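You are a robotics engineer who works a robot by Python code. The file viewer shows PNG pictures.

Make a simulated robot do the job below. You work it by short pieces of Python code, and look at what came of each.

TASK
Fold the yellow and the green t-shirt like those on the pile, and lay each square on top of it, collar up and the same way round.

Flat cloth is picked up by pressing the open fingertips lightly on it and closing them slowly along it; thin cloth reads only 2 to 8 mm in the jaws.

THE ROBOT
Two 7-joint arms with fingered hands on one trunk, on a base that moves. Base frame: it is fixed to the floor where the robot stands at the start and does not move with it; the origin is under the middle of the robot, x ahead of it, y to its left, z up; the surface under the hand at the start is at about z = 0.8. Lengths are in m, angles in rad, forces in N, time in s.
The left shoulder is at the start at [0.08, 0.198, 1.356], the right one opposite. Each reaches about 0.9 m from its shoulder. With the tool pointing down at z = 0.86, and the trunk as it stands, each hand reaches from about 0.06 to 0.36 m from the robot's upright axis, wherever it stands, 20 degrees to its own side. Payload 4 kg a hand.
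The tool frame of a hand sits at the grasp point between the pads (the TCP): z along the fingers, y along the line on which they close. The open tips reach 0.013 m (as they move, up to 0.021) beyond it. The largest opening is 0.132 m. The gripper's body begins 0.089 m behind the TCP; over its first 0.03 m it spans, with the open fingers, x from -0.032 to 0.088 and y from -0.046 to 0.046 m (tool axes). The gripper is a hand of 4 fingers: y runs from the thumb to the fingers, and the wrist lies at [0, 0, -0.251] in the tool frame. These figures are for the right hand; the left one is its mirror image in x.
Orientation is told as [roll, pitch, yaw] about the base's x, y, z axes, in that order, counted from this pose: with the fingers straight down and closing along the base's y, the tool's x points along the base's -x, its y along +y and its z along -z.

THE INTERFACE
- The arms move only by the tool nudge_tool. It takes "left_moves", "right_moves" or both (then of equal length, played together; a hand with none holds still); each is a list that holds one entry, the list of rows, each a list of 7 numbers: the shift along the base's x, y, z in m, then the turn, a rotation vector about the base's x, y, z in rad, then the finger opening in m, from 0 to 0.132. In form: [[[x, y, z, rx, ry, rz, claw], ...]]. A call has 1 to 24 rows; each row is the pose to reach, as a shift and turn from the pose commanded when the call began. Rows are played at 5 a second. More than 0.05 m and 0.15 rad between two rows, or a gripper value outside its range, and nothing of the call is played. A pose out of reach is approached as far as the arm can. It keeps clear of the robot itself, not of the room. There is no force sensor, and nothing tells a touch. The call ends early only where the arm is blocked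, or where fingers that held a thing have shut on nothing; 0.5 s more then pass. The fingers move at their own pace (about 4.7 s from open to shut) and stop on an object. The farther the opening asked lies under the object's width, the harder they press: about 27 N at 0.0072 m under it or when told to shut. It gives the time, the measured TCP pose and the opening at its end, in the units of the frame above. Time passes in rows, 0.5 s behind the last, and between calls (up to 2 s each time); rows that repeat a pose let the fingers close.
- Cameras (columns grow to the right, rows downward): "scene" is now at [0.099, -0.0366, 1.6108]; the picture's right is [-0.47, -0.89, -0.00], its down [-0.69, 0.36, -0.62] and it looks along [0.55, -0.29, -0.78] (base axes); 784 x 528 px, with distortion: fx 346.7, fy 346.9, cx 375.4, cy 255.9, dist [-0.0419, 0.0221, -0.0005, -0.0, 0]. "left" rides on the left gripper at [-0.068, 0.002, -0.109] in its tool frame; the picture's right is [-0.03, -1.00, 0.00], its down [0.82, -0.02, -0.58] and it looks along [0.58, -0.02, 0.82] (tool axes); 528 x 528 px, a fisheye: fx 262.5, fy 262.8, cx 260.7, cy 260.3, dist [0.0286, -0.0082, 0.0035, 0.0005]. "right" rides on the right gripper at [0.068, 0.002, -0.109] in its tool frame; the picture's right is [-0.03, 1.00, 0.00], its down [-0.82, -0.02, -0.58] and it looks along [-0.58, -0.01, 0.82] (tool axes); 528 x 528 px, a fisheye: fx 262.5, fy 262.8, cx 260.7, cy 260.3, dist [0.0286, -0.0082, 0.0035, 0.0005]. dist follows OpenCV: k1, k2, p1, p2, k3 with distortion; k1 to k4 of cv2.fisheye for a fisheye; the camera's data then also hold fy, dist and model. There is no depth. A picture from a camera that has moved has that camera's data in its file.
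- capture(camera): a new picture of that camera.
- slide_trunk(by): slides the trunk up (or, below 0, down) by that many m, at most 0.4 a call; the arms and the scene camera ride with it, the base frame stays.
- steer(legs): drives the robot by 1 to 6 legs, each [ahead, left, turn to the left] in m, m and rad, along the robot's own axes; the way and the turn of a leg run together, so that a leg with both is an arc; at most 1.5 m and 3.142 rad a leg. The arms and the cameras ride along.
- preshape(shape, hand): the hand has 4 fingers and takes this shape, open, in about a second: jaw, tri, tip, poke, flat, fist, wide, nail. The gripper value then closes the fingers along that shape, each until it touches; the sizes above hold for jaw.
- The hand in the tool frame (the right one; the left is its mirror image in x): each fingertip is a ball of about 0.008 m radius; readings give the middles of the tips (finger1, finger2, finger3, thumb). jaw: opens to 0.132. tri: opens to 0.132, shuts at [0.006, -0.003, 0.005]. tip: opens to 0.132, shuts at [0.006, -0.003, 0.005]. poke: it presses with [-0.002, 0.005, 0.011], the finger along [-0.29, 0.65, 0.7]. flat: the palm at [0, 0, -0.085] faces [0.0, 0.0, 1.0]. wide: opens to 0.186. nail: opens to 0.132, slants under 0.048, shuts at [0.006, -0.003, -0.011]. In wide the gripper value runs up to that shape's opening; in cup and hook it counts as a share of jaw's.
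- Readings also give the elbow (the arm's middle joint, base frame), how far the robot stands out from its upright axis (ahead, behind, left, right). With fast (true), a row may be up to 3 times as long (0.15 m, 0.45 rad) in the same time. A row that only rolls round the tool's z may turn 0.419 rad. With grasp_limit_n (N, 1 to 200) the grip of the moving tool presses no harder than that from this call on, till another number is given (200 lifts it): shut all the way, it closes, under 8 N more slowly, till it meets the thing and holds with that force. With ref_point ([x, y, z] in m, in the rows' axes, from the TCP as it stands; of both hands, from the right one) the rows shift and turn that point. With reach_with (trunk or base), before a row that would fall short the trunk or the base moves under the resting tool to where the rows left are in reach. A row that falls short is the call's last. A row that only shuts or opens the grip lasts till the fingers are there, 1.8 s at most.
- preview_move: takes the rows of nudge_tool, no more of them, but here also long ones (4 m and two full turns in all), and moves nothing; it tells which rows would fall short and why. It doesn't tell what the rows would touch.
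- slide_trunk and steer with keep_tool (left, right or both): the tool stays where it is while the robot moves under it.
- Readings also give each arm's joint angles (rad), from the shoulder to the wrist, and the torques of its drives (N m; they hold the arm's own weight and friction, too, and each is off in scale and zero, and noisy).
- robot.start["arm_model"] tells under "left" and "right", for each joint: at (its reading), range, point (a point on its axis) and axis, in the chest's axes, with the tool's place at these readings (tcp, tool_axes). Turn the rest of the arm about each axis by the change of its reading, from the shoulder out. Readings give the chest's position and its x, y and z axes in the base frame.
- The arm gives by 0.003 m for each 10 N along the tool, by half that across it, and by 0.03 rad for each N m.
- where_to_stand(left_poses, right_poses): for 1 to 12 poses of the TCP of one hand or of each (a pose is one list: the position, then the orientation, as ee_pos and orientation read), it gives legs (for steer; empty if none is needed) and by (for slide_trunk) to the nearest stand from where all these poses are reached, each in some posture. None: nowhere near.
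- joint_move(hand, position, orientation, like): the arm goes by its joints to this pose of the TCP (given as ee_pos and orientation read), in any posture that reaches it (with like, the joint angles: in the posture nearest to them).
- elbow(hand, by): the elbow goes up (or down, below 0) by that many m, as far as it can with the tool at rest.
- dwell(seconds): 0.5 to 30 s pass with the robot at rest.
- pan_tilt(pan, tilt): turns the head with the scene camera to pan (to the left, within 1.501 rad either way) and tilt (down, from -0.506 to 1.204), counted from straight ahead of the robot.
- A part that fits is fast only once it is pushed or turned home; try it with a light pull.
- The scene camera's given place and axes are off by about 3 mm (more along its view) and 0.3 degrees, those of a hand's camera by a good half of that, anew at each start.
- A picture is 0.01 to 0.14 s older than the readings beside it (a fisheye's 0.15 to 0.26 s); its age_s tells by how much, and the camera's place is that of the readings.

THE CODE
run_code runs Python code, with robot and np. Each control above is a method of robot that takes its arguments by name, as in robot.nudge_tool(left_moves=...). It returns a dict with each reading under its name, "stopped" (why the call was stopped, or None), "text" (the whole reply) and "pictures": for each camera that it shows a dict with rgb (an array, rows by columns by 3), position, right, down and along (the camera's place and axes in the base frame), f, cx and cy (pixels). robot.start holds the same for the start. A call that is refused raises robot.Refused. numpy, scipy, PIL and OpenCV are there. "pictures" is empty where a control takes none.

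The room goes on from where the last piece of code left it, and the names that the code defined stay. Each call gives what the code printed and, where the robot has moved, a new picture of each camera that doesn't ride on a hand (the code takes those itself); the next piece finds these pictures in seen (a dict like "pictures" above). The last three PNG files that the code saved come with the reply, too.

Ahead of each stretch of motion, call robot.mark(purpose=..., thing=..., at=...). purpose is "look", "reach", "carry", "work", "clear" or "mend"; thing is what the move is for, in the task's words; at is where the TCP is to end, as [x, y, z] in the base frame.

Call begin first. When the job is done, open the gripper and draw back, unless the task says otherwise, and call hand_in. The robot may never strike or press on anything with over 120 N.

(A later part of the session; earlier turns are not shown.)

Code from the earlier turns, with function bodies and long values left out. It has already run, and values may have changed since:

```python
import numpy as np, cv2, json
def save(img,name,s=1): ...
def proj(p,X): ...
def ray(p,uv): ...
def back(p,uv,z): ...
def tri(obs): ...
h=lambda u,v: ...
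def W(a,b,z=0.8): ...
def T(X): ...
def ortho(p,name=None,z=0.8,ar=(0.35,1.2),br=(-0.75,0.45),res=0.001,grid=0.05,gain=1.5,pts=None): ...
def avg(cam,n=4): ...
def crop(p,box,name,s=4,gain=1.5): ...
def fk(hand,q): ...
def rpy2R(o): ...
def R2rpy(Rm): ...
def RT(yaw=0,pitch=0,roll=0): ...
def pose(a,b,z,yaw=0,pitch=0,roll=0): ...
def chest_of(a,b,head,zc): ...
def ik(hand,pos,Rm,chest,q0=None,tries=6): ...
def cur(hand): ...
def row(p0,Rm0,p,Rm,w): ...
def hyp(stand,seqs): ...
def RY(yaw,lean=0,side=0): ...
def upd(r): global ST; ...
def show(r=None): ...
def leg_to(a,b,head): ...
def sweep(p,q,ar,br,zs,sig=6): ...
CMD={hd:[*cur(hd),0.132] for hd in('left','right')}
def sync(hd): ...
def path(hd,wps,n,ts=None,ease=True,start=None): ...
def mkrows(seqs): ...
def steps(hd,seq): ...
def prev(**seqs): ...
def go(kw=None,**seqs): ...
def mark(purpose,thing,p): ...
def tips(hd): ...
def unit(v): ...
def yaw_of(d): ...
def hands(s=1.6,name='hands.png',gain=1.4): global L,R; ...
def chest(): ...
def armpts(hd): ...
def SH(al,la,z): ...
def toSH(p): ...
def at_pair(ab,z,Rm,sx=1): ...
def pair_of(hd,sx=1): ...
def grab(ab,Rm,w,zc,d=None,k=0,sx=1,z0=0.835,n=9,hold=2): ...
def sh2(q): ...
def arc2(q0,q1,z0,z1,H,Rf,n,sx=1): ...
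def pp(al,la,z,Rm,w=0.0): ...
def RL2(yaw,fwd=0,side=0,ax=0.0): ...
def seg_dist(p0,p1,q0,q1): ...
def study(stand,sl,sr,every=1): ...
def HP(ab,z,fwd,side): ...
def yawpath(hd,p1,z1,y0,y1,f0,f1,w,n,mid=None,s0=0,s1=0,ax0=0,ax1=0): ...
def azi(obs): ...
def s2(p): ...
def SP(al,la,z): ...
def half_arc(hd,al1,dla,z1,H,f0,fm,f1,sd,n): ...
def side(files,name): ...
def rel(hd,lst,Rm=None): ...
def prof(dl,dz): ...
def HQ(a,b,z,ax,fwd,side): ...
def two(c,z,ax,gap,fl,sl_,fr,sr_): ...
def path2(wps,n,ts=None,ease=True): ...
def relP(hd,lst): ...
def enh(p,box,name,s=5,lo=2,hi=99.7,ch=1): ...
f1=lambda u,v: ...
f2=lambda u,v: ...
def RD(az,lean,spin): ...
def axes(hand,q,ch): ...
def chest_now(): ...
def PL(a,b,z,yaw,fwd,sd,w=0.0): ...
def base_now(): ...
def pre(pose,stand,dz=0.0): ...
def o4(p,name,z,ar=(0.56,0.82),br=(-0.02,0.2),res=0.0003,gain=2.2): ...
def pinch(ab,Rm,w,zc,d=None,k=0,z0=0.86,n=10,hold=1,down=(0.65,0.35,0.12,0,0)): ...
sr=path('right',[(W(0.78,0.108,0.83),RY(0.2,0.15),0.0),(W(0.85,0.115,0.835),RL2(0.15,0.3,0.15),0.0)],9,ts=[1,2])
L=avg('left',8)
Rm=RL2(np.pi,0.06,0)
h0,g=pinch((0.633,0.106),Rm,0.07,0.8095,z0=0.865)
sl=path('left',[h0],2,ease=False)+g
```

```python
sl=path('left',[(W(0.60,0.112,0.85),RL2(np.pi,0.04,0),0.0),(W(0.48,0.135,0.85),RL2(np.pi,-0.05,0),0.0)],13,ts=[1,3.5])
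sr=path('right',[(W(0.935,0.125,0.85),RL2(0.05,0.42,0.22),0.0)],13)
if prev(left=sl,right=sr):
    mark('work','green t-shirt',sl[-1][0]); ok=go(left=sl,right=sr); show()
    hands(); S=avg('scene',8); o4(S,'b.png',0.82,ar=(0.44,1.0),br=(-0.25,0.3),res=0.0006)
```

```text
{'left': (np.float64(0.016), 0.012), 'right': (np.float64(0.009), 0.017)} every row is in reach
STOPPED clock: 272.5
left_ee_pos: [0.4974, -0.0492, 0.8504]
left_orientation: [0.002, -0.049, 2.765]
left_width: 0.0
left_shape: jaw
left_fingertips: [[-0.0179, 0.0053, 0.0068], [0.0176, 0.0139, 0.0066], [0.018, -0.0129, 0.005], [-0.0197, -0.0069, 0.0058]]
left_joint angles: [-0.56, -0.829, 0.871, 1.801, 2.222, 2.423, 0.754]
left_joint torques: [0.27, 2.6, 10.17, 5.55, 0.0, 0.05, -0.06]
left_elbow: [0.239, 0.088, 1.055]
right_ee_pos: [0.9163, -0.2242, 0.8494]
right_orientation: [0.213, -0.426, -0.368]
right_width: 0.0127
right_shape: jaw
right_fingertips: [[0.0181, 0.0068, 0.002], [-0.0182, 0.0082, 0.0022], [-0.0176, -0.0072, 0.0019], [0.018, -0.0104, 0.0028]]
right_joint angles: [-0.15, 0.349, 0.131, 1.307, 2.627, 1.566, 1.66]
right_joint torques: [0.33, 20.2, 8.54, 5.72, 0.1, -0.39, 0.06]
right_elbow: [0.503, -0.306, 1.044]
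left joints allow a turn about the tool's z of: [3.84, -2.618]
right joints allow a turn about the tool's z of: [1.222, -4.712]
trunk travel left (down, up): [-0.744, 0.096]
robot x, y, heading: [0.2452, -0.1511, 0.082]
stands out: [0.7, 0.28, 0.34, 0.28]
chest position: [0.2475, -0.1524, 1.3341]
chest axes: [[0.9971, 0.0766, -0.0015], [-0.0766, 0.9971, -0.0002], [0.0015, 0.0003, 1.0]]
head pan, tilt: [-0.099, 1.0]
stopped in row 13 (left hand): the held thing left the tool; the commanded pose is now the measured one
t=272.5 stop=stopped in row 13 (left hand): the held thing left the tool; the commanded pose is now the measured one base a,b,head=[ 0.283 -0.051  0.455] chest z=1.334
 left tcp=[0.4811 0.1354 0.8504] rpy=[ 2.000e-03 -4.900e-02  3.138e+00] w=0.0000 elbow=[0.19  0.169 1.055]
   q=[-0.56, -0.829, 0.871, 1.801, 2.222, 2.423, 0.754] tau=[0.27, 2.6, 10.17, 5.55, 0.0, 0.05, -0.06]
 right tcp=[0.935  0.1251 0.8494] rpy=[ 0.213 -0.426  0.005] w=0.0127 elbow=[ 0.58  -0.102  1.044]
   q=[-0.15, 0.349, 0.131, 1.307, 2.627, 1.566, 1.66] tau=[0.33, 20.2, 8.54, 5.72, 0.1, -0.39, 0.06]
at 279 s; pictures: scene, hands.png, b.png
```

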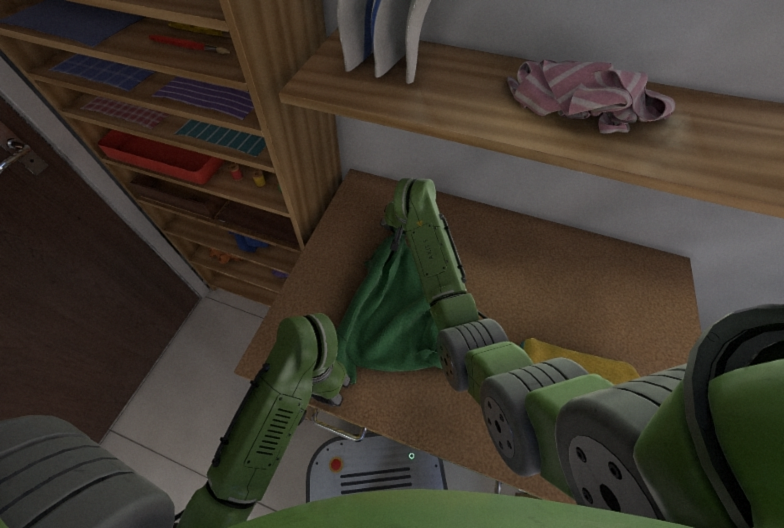

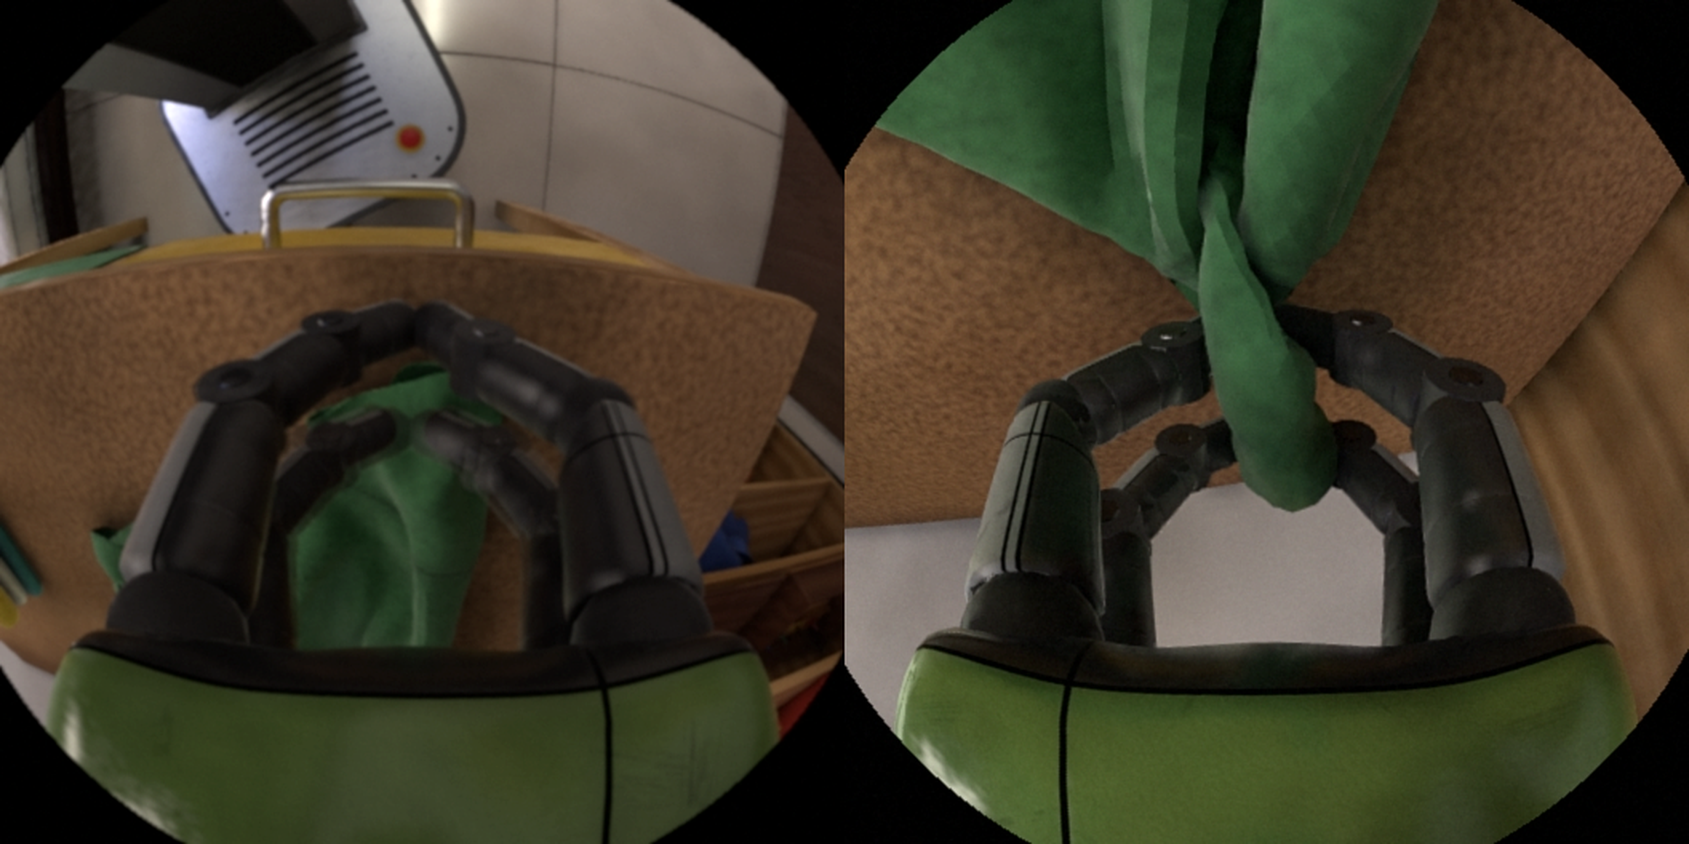

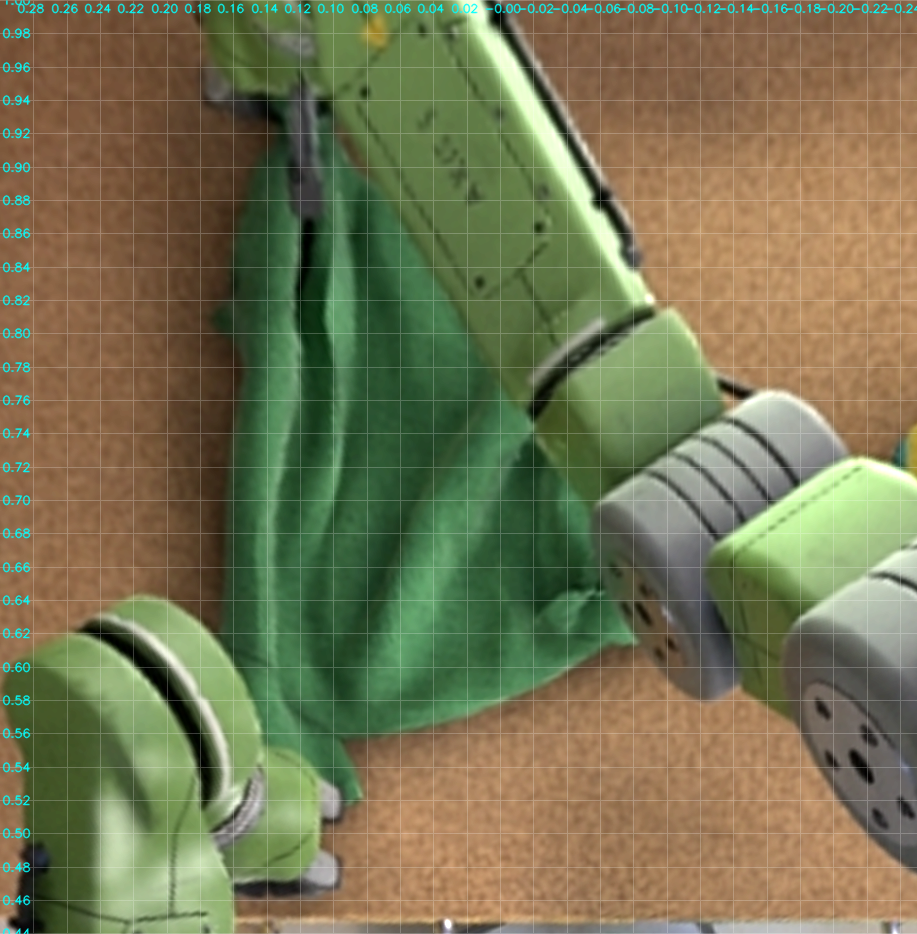

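```python
S=avg('scene',20); L=avg('left',8); R=avg('right',4)
enh(S,(320,220,460,400),'s.png',7); enh(L,(150,210,350,420),'l.png',5)
```

```text
at 297 s; pictures: s.png, l.png
```

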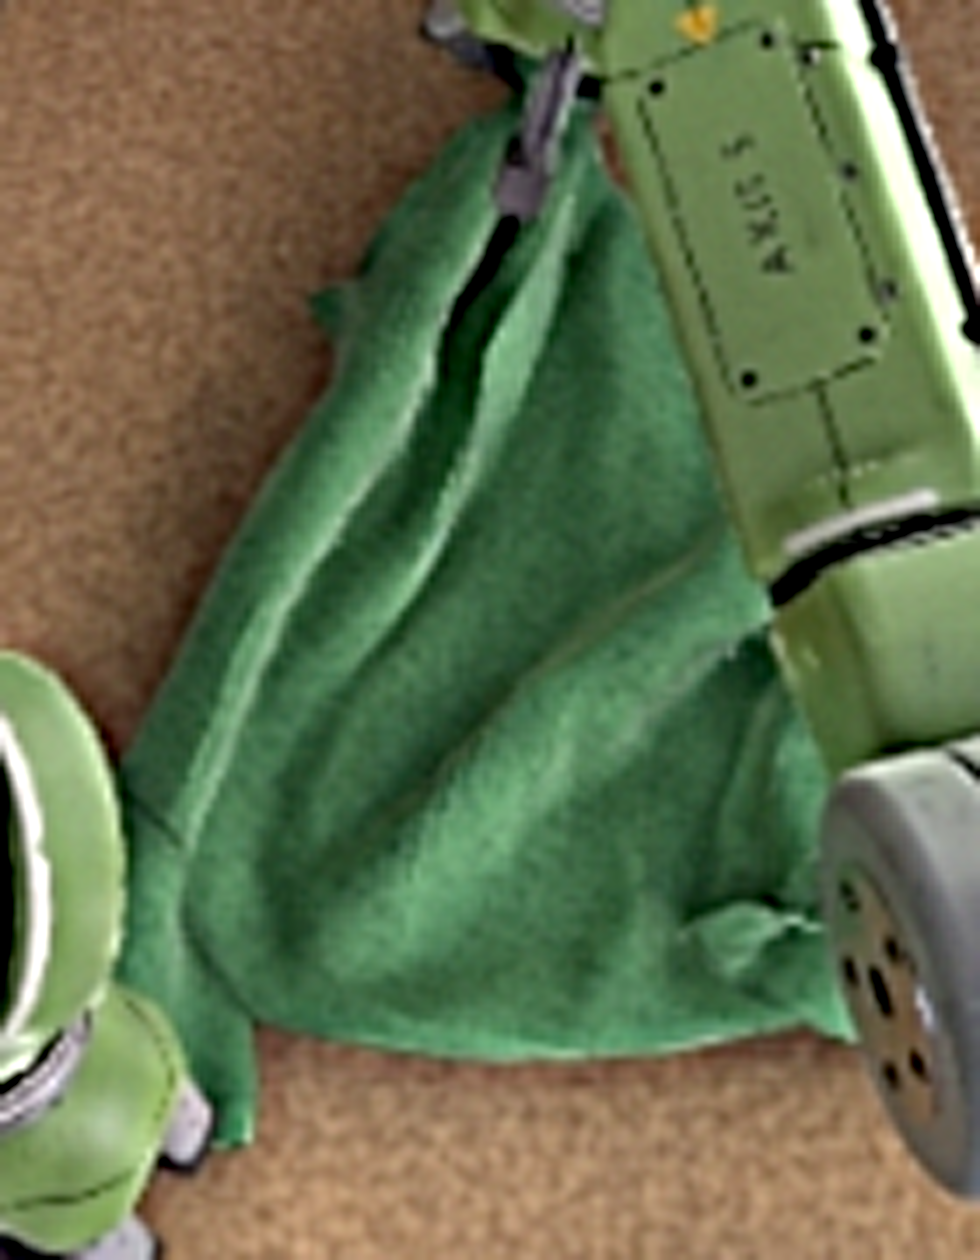

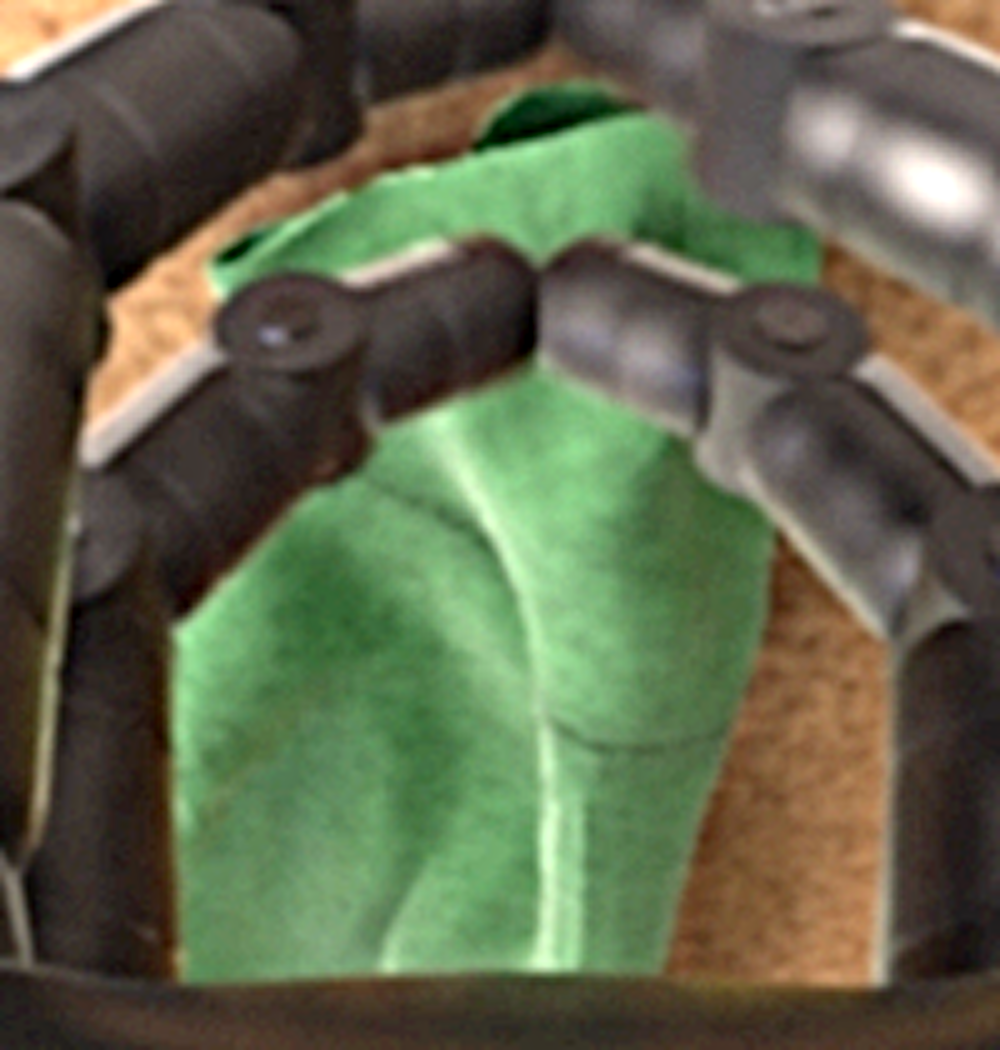

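```python
o4(L,'a.png',0.815,ar=(0.46,0.72),br=(0.02,0.24)); o4(S,'b.png',0.815,ar=(0.46,0.72),br=(0.02,0.24)); side(['a.png','b.png'],'ab.png')
X,e=tri([(L,(150+728/5,210+735/5)),(S,(320+128/7,220+795/7))]); print('seam at edge',np.round(T(X),3),e)
X,e=tri([(L,(150+555/5,210+715/5)),(S,(320+185/7,220+848/7))]); print('seam at ridge',np.round(T(X),3),e)
X,e=tri([(L,(150+212/5,210+265/5)),(S,(320+248/7,220+1142/7))]); print('inner cuff',np.round(T(X),3),e)
```

```text
seam at edge [0.609 0.164 0.822] [array([-5.5, -0.8]), array([-2. , -0.8])]
seam at ridge [0.598 0.136 0.826] [array([-2.3, -0.7]), array([-0.7, -0.5])]
inner cuff [0.525 0.085 0.802] [array([-0.3, -0.3]), array([-0.1, -0.2])]
at 297 s; pictures: ab.png
```

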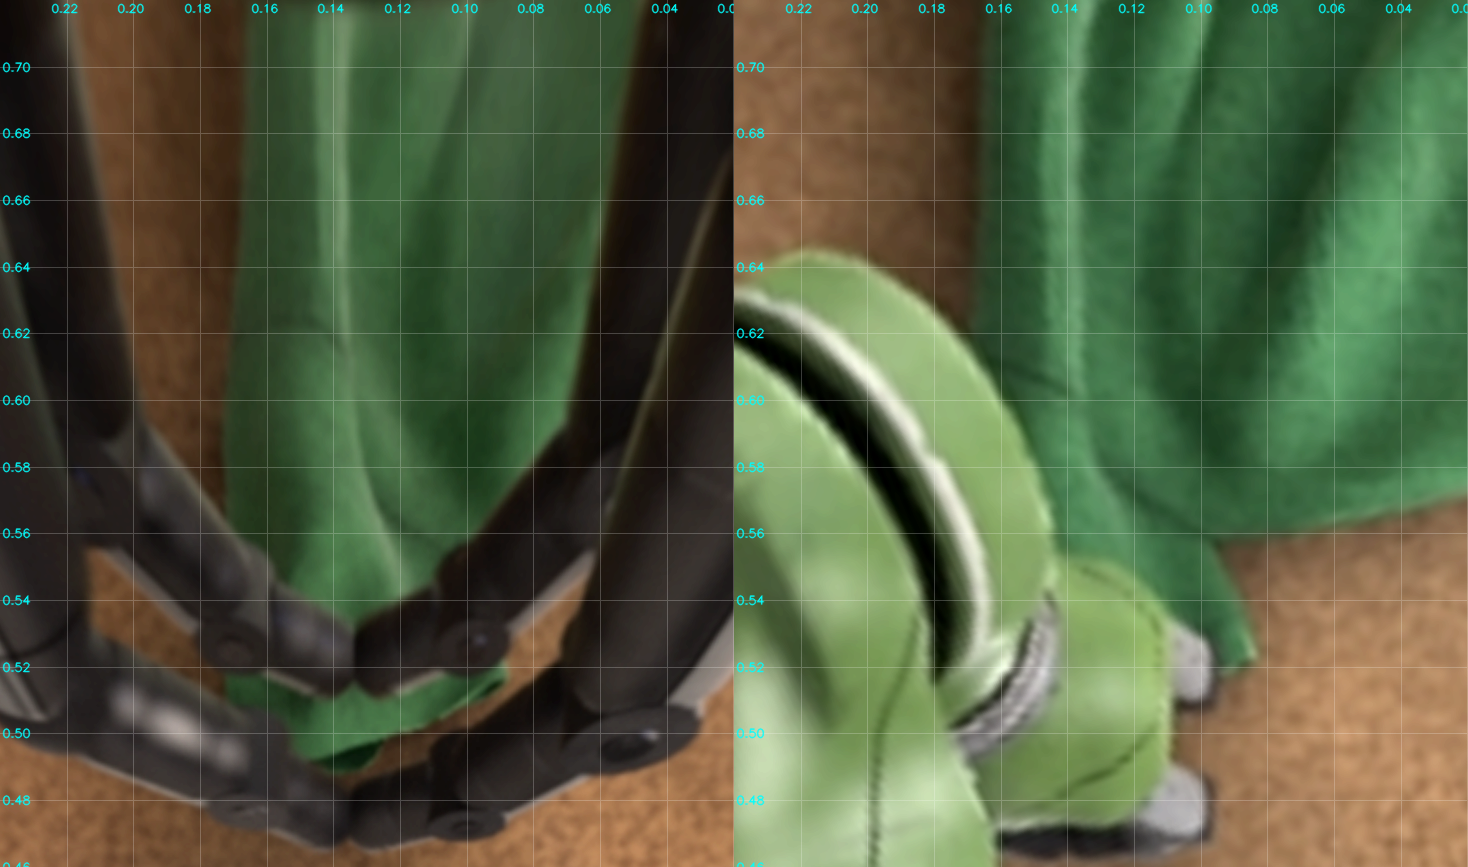

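```python
Rm=RL2(np.pi,0.0,0)
h0,g=pinch((0.549,0.140),Rm,0.068,0.8095,z0=0.86,down=(0.6,0.3,0.1,0,0))
CMD['left'][2]=0.0
sl=path('left',[h0],9,ease=True)+g
if prev(left=sl):
    mark('mend','green t-shirt',g[-1][0]); ok=go(left=sl); show(); print(np.round(tips('left'),3))
    hands()
```

```text
{'left': (np.float64(0.02), 0.007)} every row is in reach
t=307.1 stop=None base a,b,head=[ 0.283 -0.051  0.455] chest z=1.334
 left tcp=[0.5489 0.1397 0.8147] rpy=[ 0.000e+00 -2.000e-03  3.136e+00] w=0.0133 elbow=[0.243 0.162 1.033]
   q=[-0.525, -0.571, 0.738, 1.63, 2.328, 2.257, 0.829] tau=[0.9, 4.81, 10.52, 5.31, 0.06, -0.11, -0.02]
 right tcp=[0.9349 0.1249 0.8493] rpy=[ 0.213 -0.426  0.005] w=0.0125 elbow=[ 0.58  -0.102  1.044]
   q=[-0.15, 0.347, 0.131, 1.307, 2.625, 1.567, 1.66] tau=[0.63, 21.15, 8.64, 5.63, 0.07, -0.33, -0.02]

[[0.531 0.134 0.814]
 [0.567 0.131 0.812]
 [0.567 0.149 0.813]
 [0.53  0.15  0.811]]
at 309 s; pictures: scene, hands.png
```

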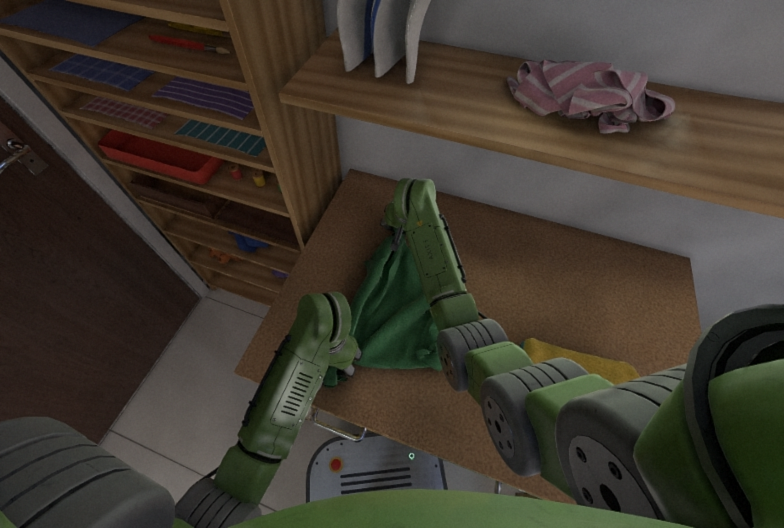

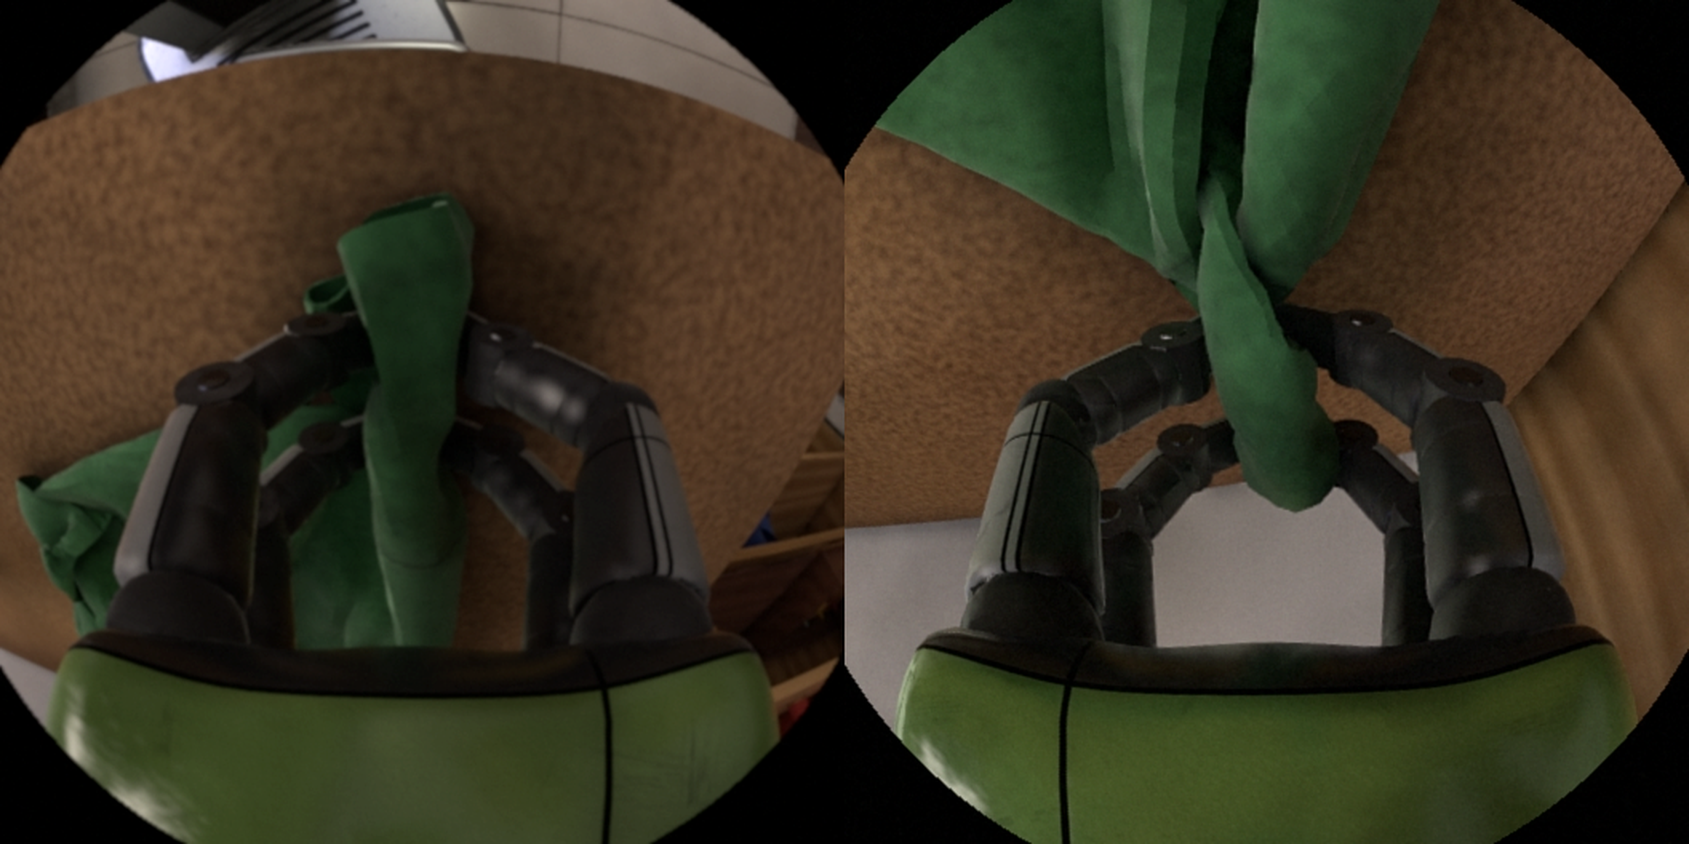

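```python
wl=[(W(0.545,0.135,0.885),RL2(np.pi,0.0,0.1),0.0),(W(0.545,0.085,0.87),RL2(np.pi,0.03,0.15),0.0),(W(0.545,0.035,0.835),RL2(np.pi,0.05,0.1),0.0)]
wr=[(W(0.925,0.125,0.89),RL2(0.05,0.42,0.25),0.0),(W(0.92,0.08,0.875),RL2(0.05,0.42,0.22),0.0),(W(0.92,0.035,0.838),RL2(0.05,0.42,0.15),0.0)]
sl=path('left',wl,14,ts=[1,2,3]); sr=path('right',wr,14,ts=[1,2,3])
if prev(left=sl,right=sr):
    mark('work','green t-shirt',sl[-1][0]); ok=go(left=sl,right=sr); show()
    hands(); S=avg('scene',8); enh(S,(320,220,500,420),'s.png',6)
```

```text
{'left': (np.float64(0.018), 0.025), 'right': (np.float64(0.017), 0.017)} every row is in reach
t=315.5 stop=None base a,b,head=[ 0.283 -0.051  0.455] chest z=1.334
 left tcp=[0.5455 0.0343 0.8348] rpy=[-0.098  0.047  3.136] w=0.0130 elbow=[0.27 0.16 1.03]
   q=[-0.972, -0.469, 0.712, 1.627, 2.124, 2.391, 1.154] tau=[0.51, 5.54, 11.13, 5.76, 0.1, -0.2, 0.0]
 right tcp=[0.9203 0.0348 0.838 ] rpy=[ 0.141 -0.428  0.019] w=0.0125 elbow=[ 0.546 -0.143  1.022]
   q=[-0.028, 0.154, 0.192, 1.484, 2.587, 1.653, 1.499] tau=[0.48, 17.5, 8.35, 5.44, -0.1, -0.23, 0.06]
at 322 s; pictures: scene, hands.png, s.png
```

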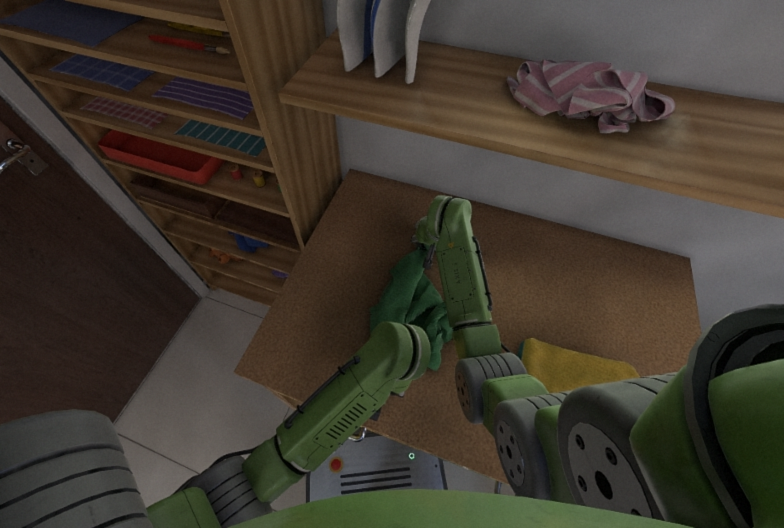

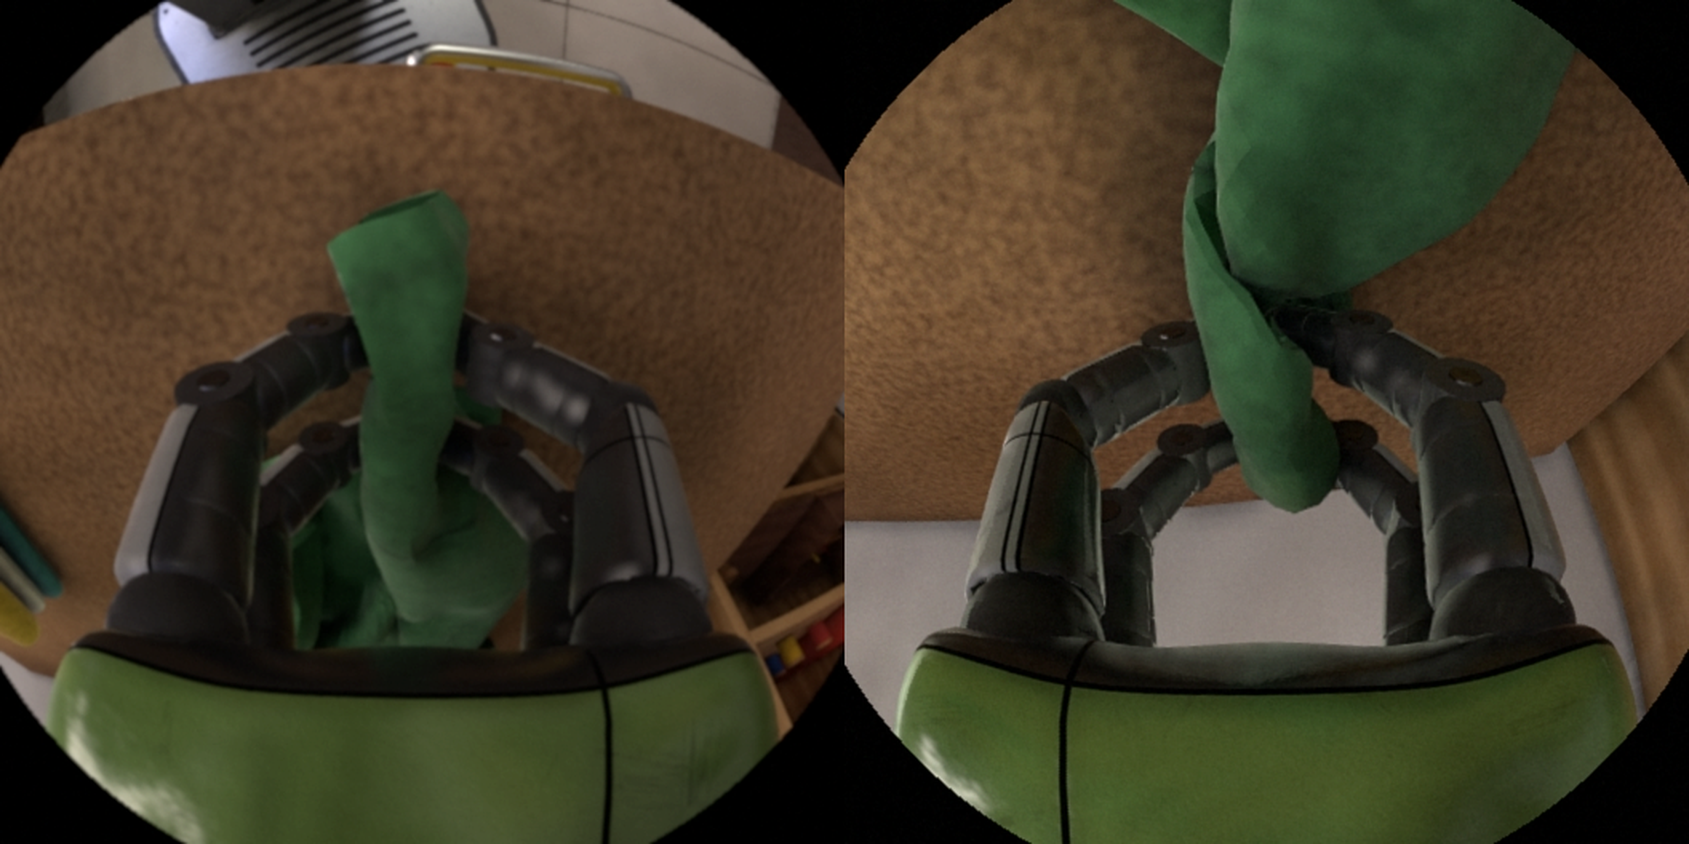

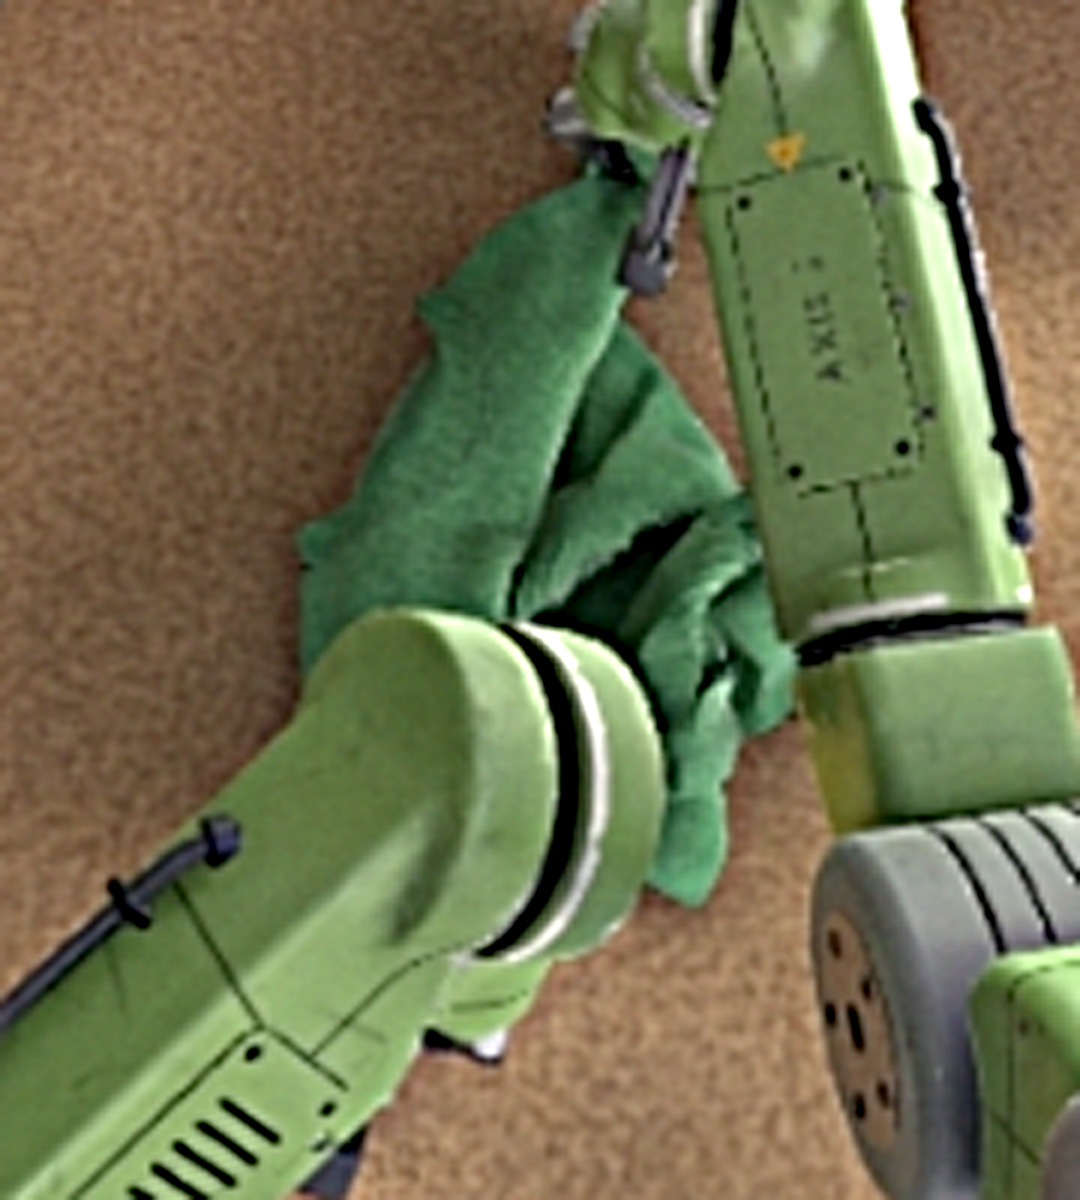

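```python
S=avg('scene',16)
def orth2(p,name,z,ar,br,res=0.0005,grid=0.02,k=1.0):
    q=dict(p); g=p['rgb'].astype(np.float32); bl=cv2.GaussianBlur(g,(0,0),2.5); g=g+k*(g-bl)
    m=(p['rgb'][...,1]>p['rgb'][...,0]*1.3)&(p['rgb'][...,2]>p['rgb'][...,0]); top=np.percentile(p['rgb'][...,1][m],99.5) if m.sum()>50 else 120
    q['rgb']=np.clip(g/top*200,0,255).astype(np.uint8); ortho(q,name,z=z,ar=ar,br=br,res=res,grid=grid,gain=1.0)
orth2(S,'o.png',0.81,(0.5,0.98),(-0.2,0.2),0.0004)
```

```text
at 322 s; pictures: o.png
```

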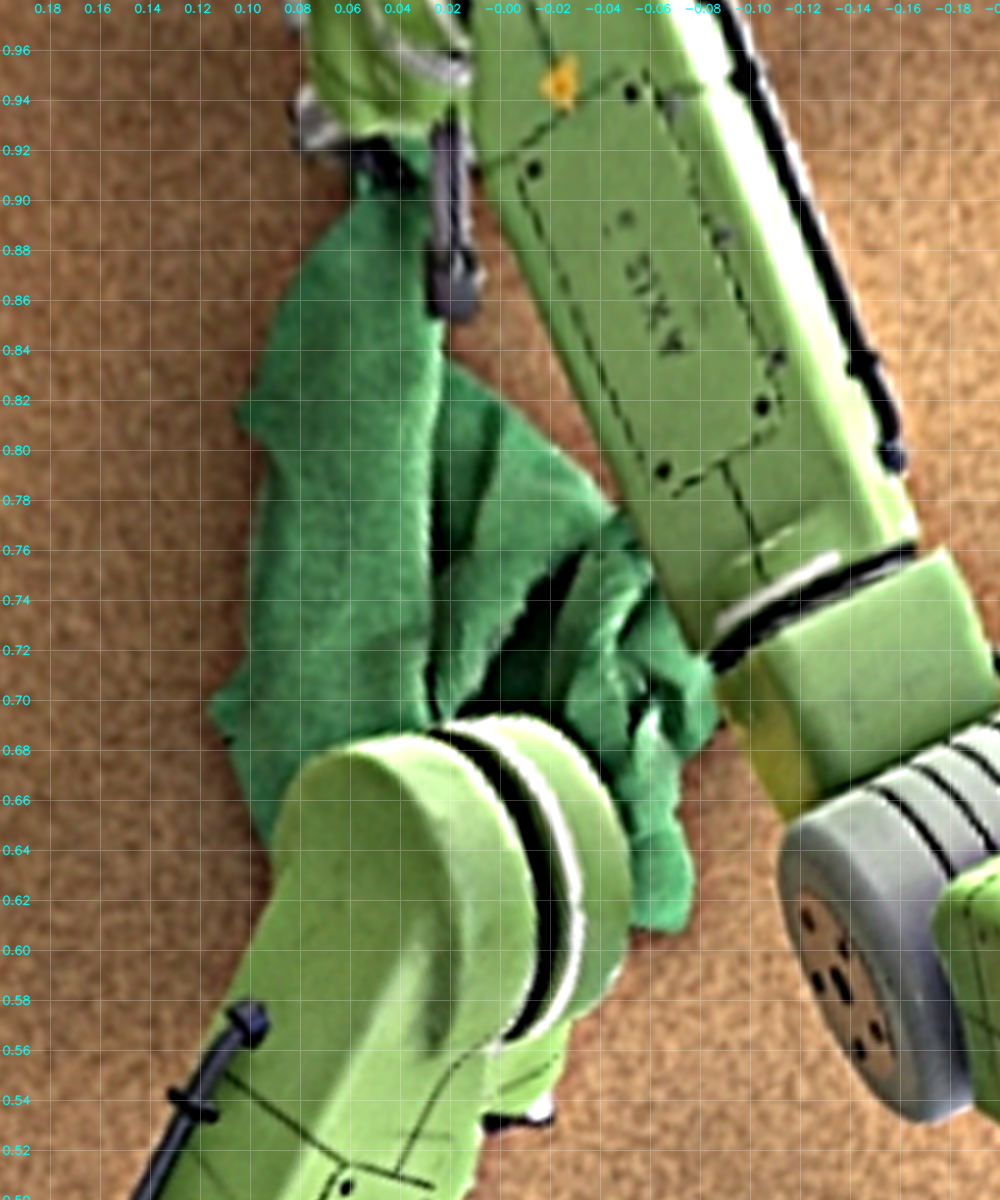

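```python
def letgo(hd,ws,zend=None,d=None):
    p0,Rm,_=CMD[hd]; z0=p0[2]; out=[]
    for i,w_ in enumerate(ws):
        z_=z0 if zend is None else z0+(zend-z0)*min(1,(i+1)/3)
        o=np.zeros(3) if d is None else W(d[0]*w_/2,d[1]*w_/2,0)
        out.append((np.r_[p0[:2],z_]+o,Rm,w_))
    return out
ws=[0.012,0.022,0.032,0.042,0.05,0.055,0.055]
sl=letgo('left',ws,0.824); sr=letgo('right',ws,0.83)
sl+=path('left',[(W(0.55,0.04,0.875),sl[-1][1],0.055),(W(0.615,0.075,0.90),RL2(np.pi-0.35,0.05,0.0),0.055)],9,ts=[1,2.3],start=sl[-1])
sr+=path('right',[(W(0.905,0.035,0.885),sr[-1][1],0.055),(W(0.865,0.055,0.91),RL2(0.4,0.25,0.12),0.055)],9,ts=[1,2.3],start=sr[-1])
if prev(left=sl,right=sr):
    mark('reach','green t-shirt',sl[-1][0]); ok=go(left=sl,right=sr); show()
    hands(); S=avg('scene',8); orth2(S,'o.png',0.81,(0.46,0.98),(-0.2,0.2),0.0005)
```

```text
{'left': (np.float64(0.02), 0.088), 'right': (np.float64(0.016), 0.093)} every row is in reach
t=326.3 stop=None base a,b,head=[ 0.283 -0.051  0.455] chest z=1.334
 left tcp=[0.6153 0.0752 0.9003] rpy=[-0.021  0.045  2.794] w=0.0542 elbow=[0.317 0.148 1.059]
   q=[-0.705, -0.438, 0.997, 1.436, 2.108, 2.539, 0.457] tau=[0.25, 7.55, 12.7, 5.64, 0.09, -0.24, 0.03]
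 right tcp=[0.8653 0.0545 0.9103] rpy=[ 0.016 -0.277  0.394] w=0.0540 elbow=[ 0.557 -0.126  1.041]
   q=[-0.099, 0.108, 0.426, 1.527, 2.318, 2.231, 0.918] tau=[1.01, 17.5, 8.08, 4.36, 0.13, -0.06, 0.06]
at 326 s; pictures: scene, hands.png, o.png
```

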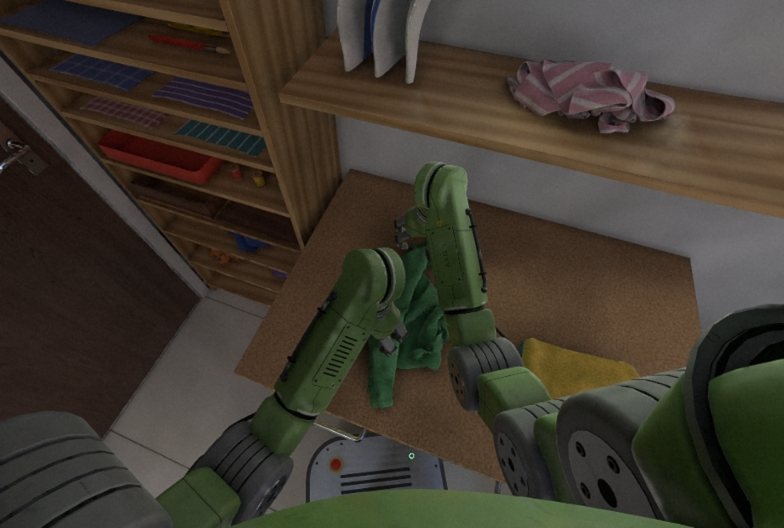

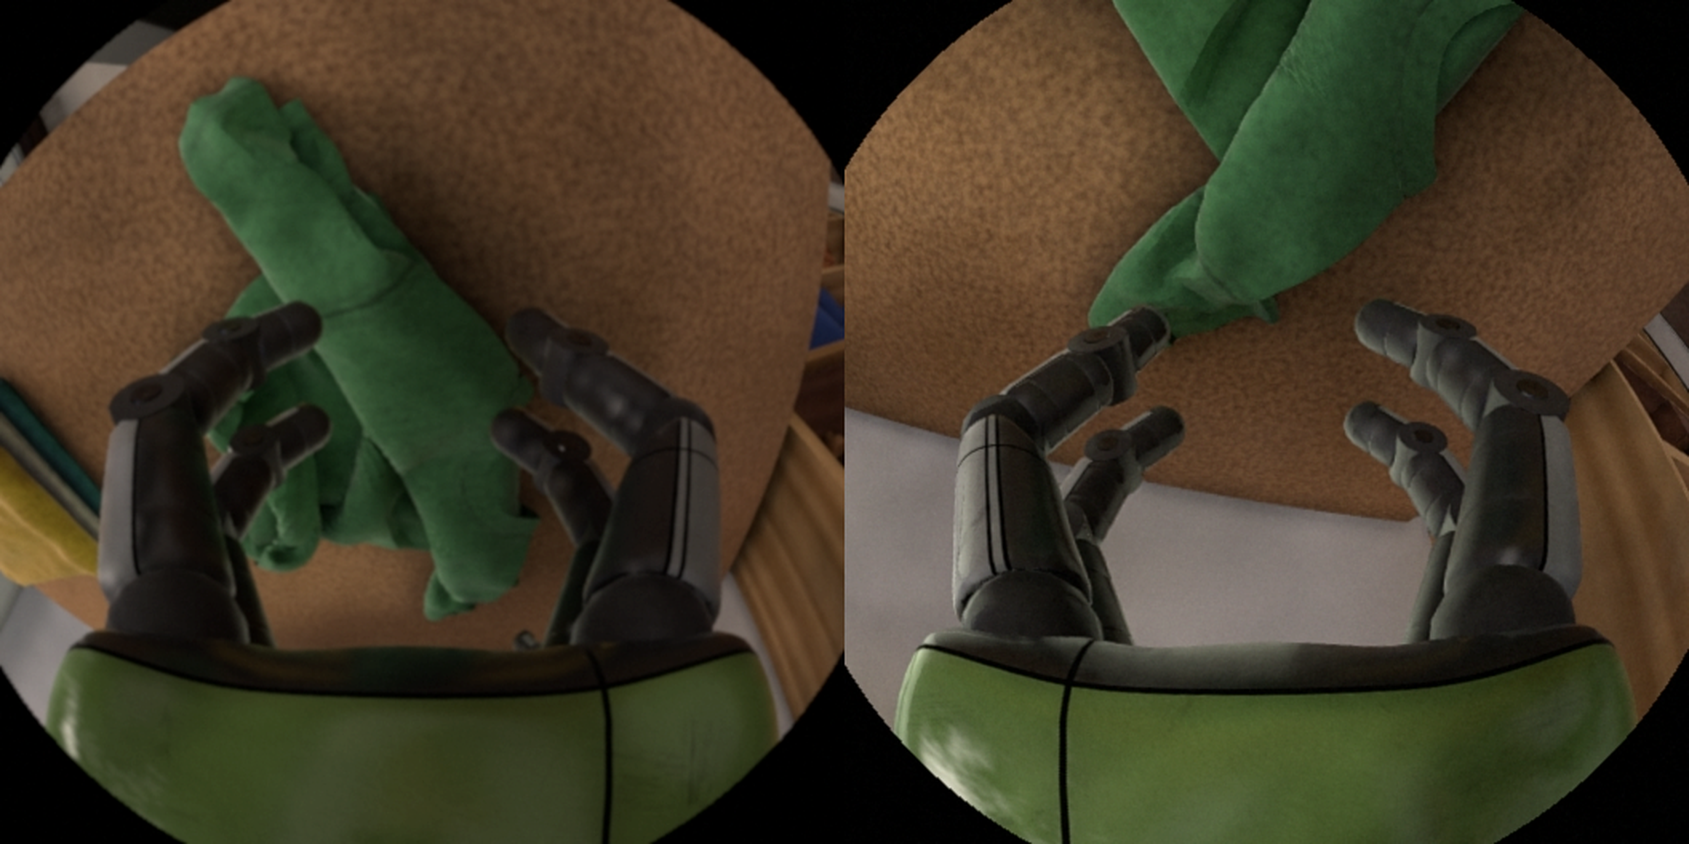

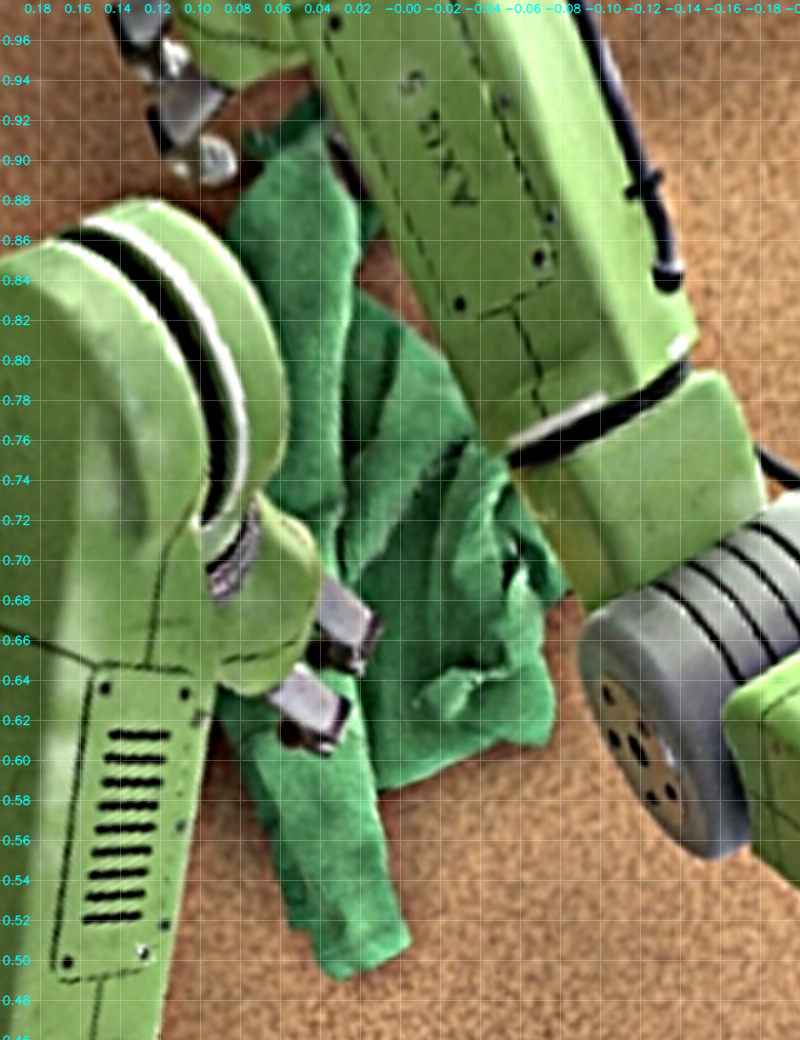

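```python
L=avg('left',12); R=avg('right',8)
enh(R,(240,0,450,200),'r.png',6); enh(L,(200,170,400,400),'l.png',5)
orth2(L,'a.png',0.81,(0.56,0.94),(-0.02,0.16),0.0003); orth2(R,'b.png',0.81,(0.56,0.94),(-0.02,0.16),0.0003); side(['a.png','b.png'],'ab.png')
```

```text
at 326 s; pictures: r.png, l.png, ab.png
```

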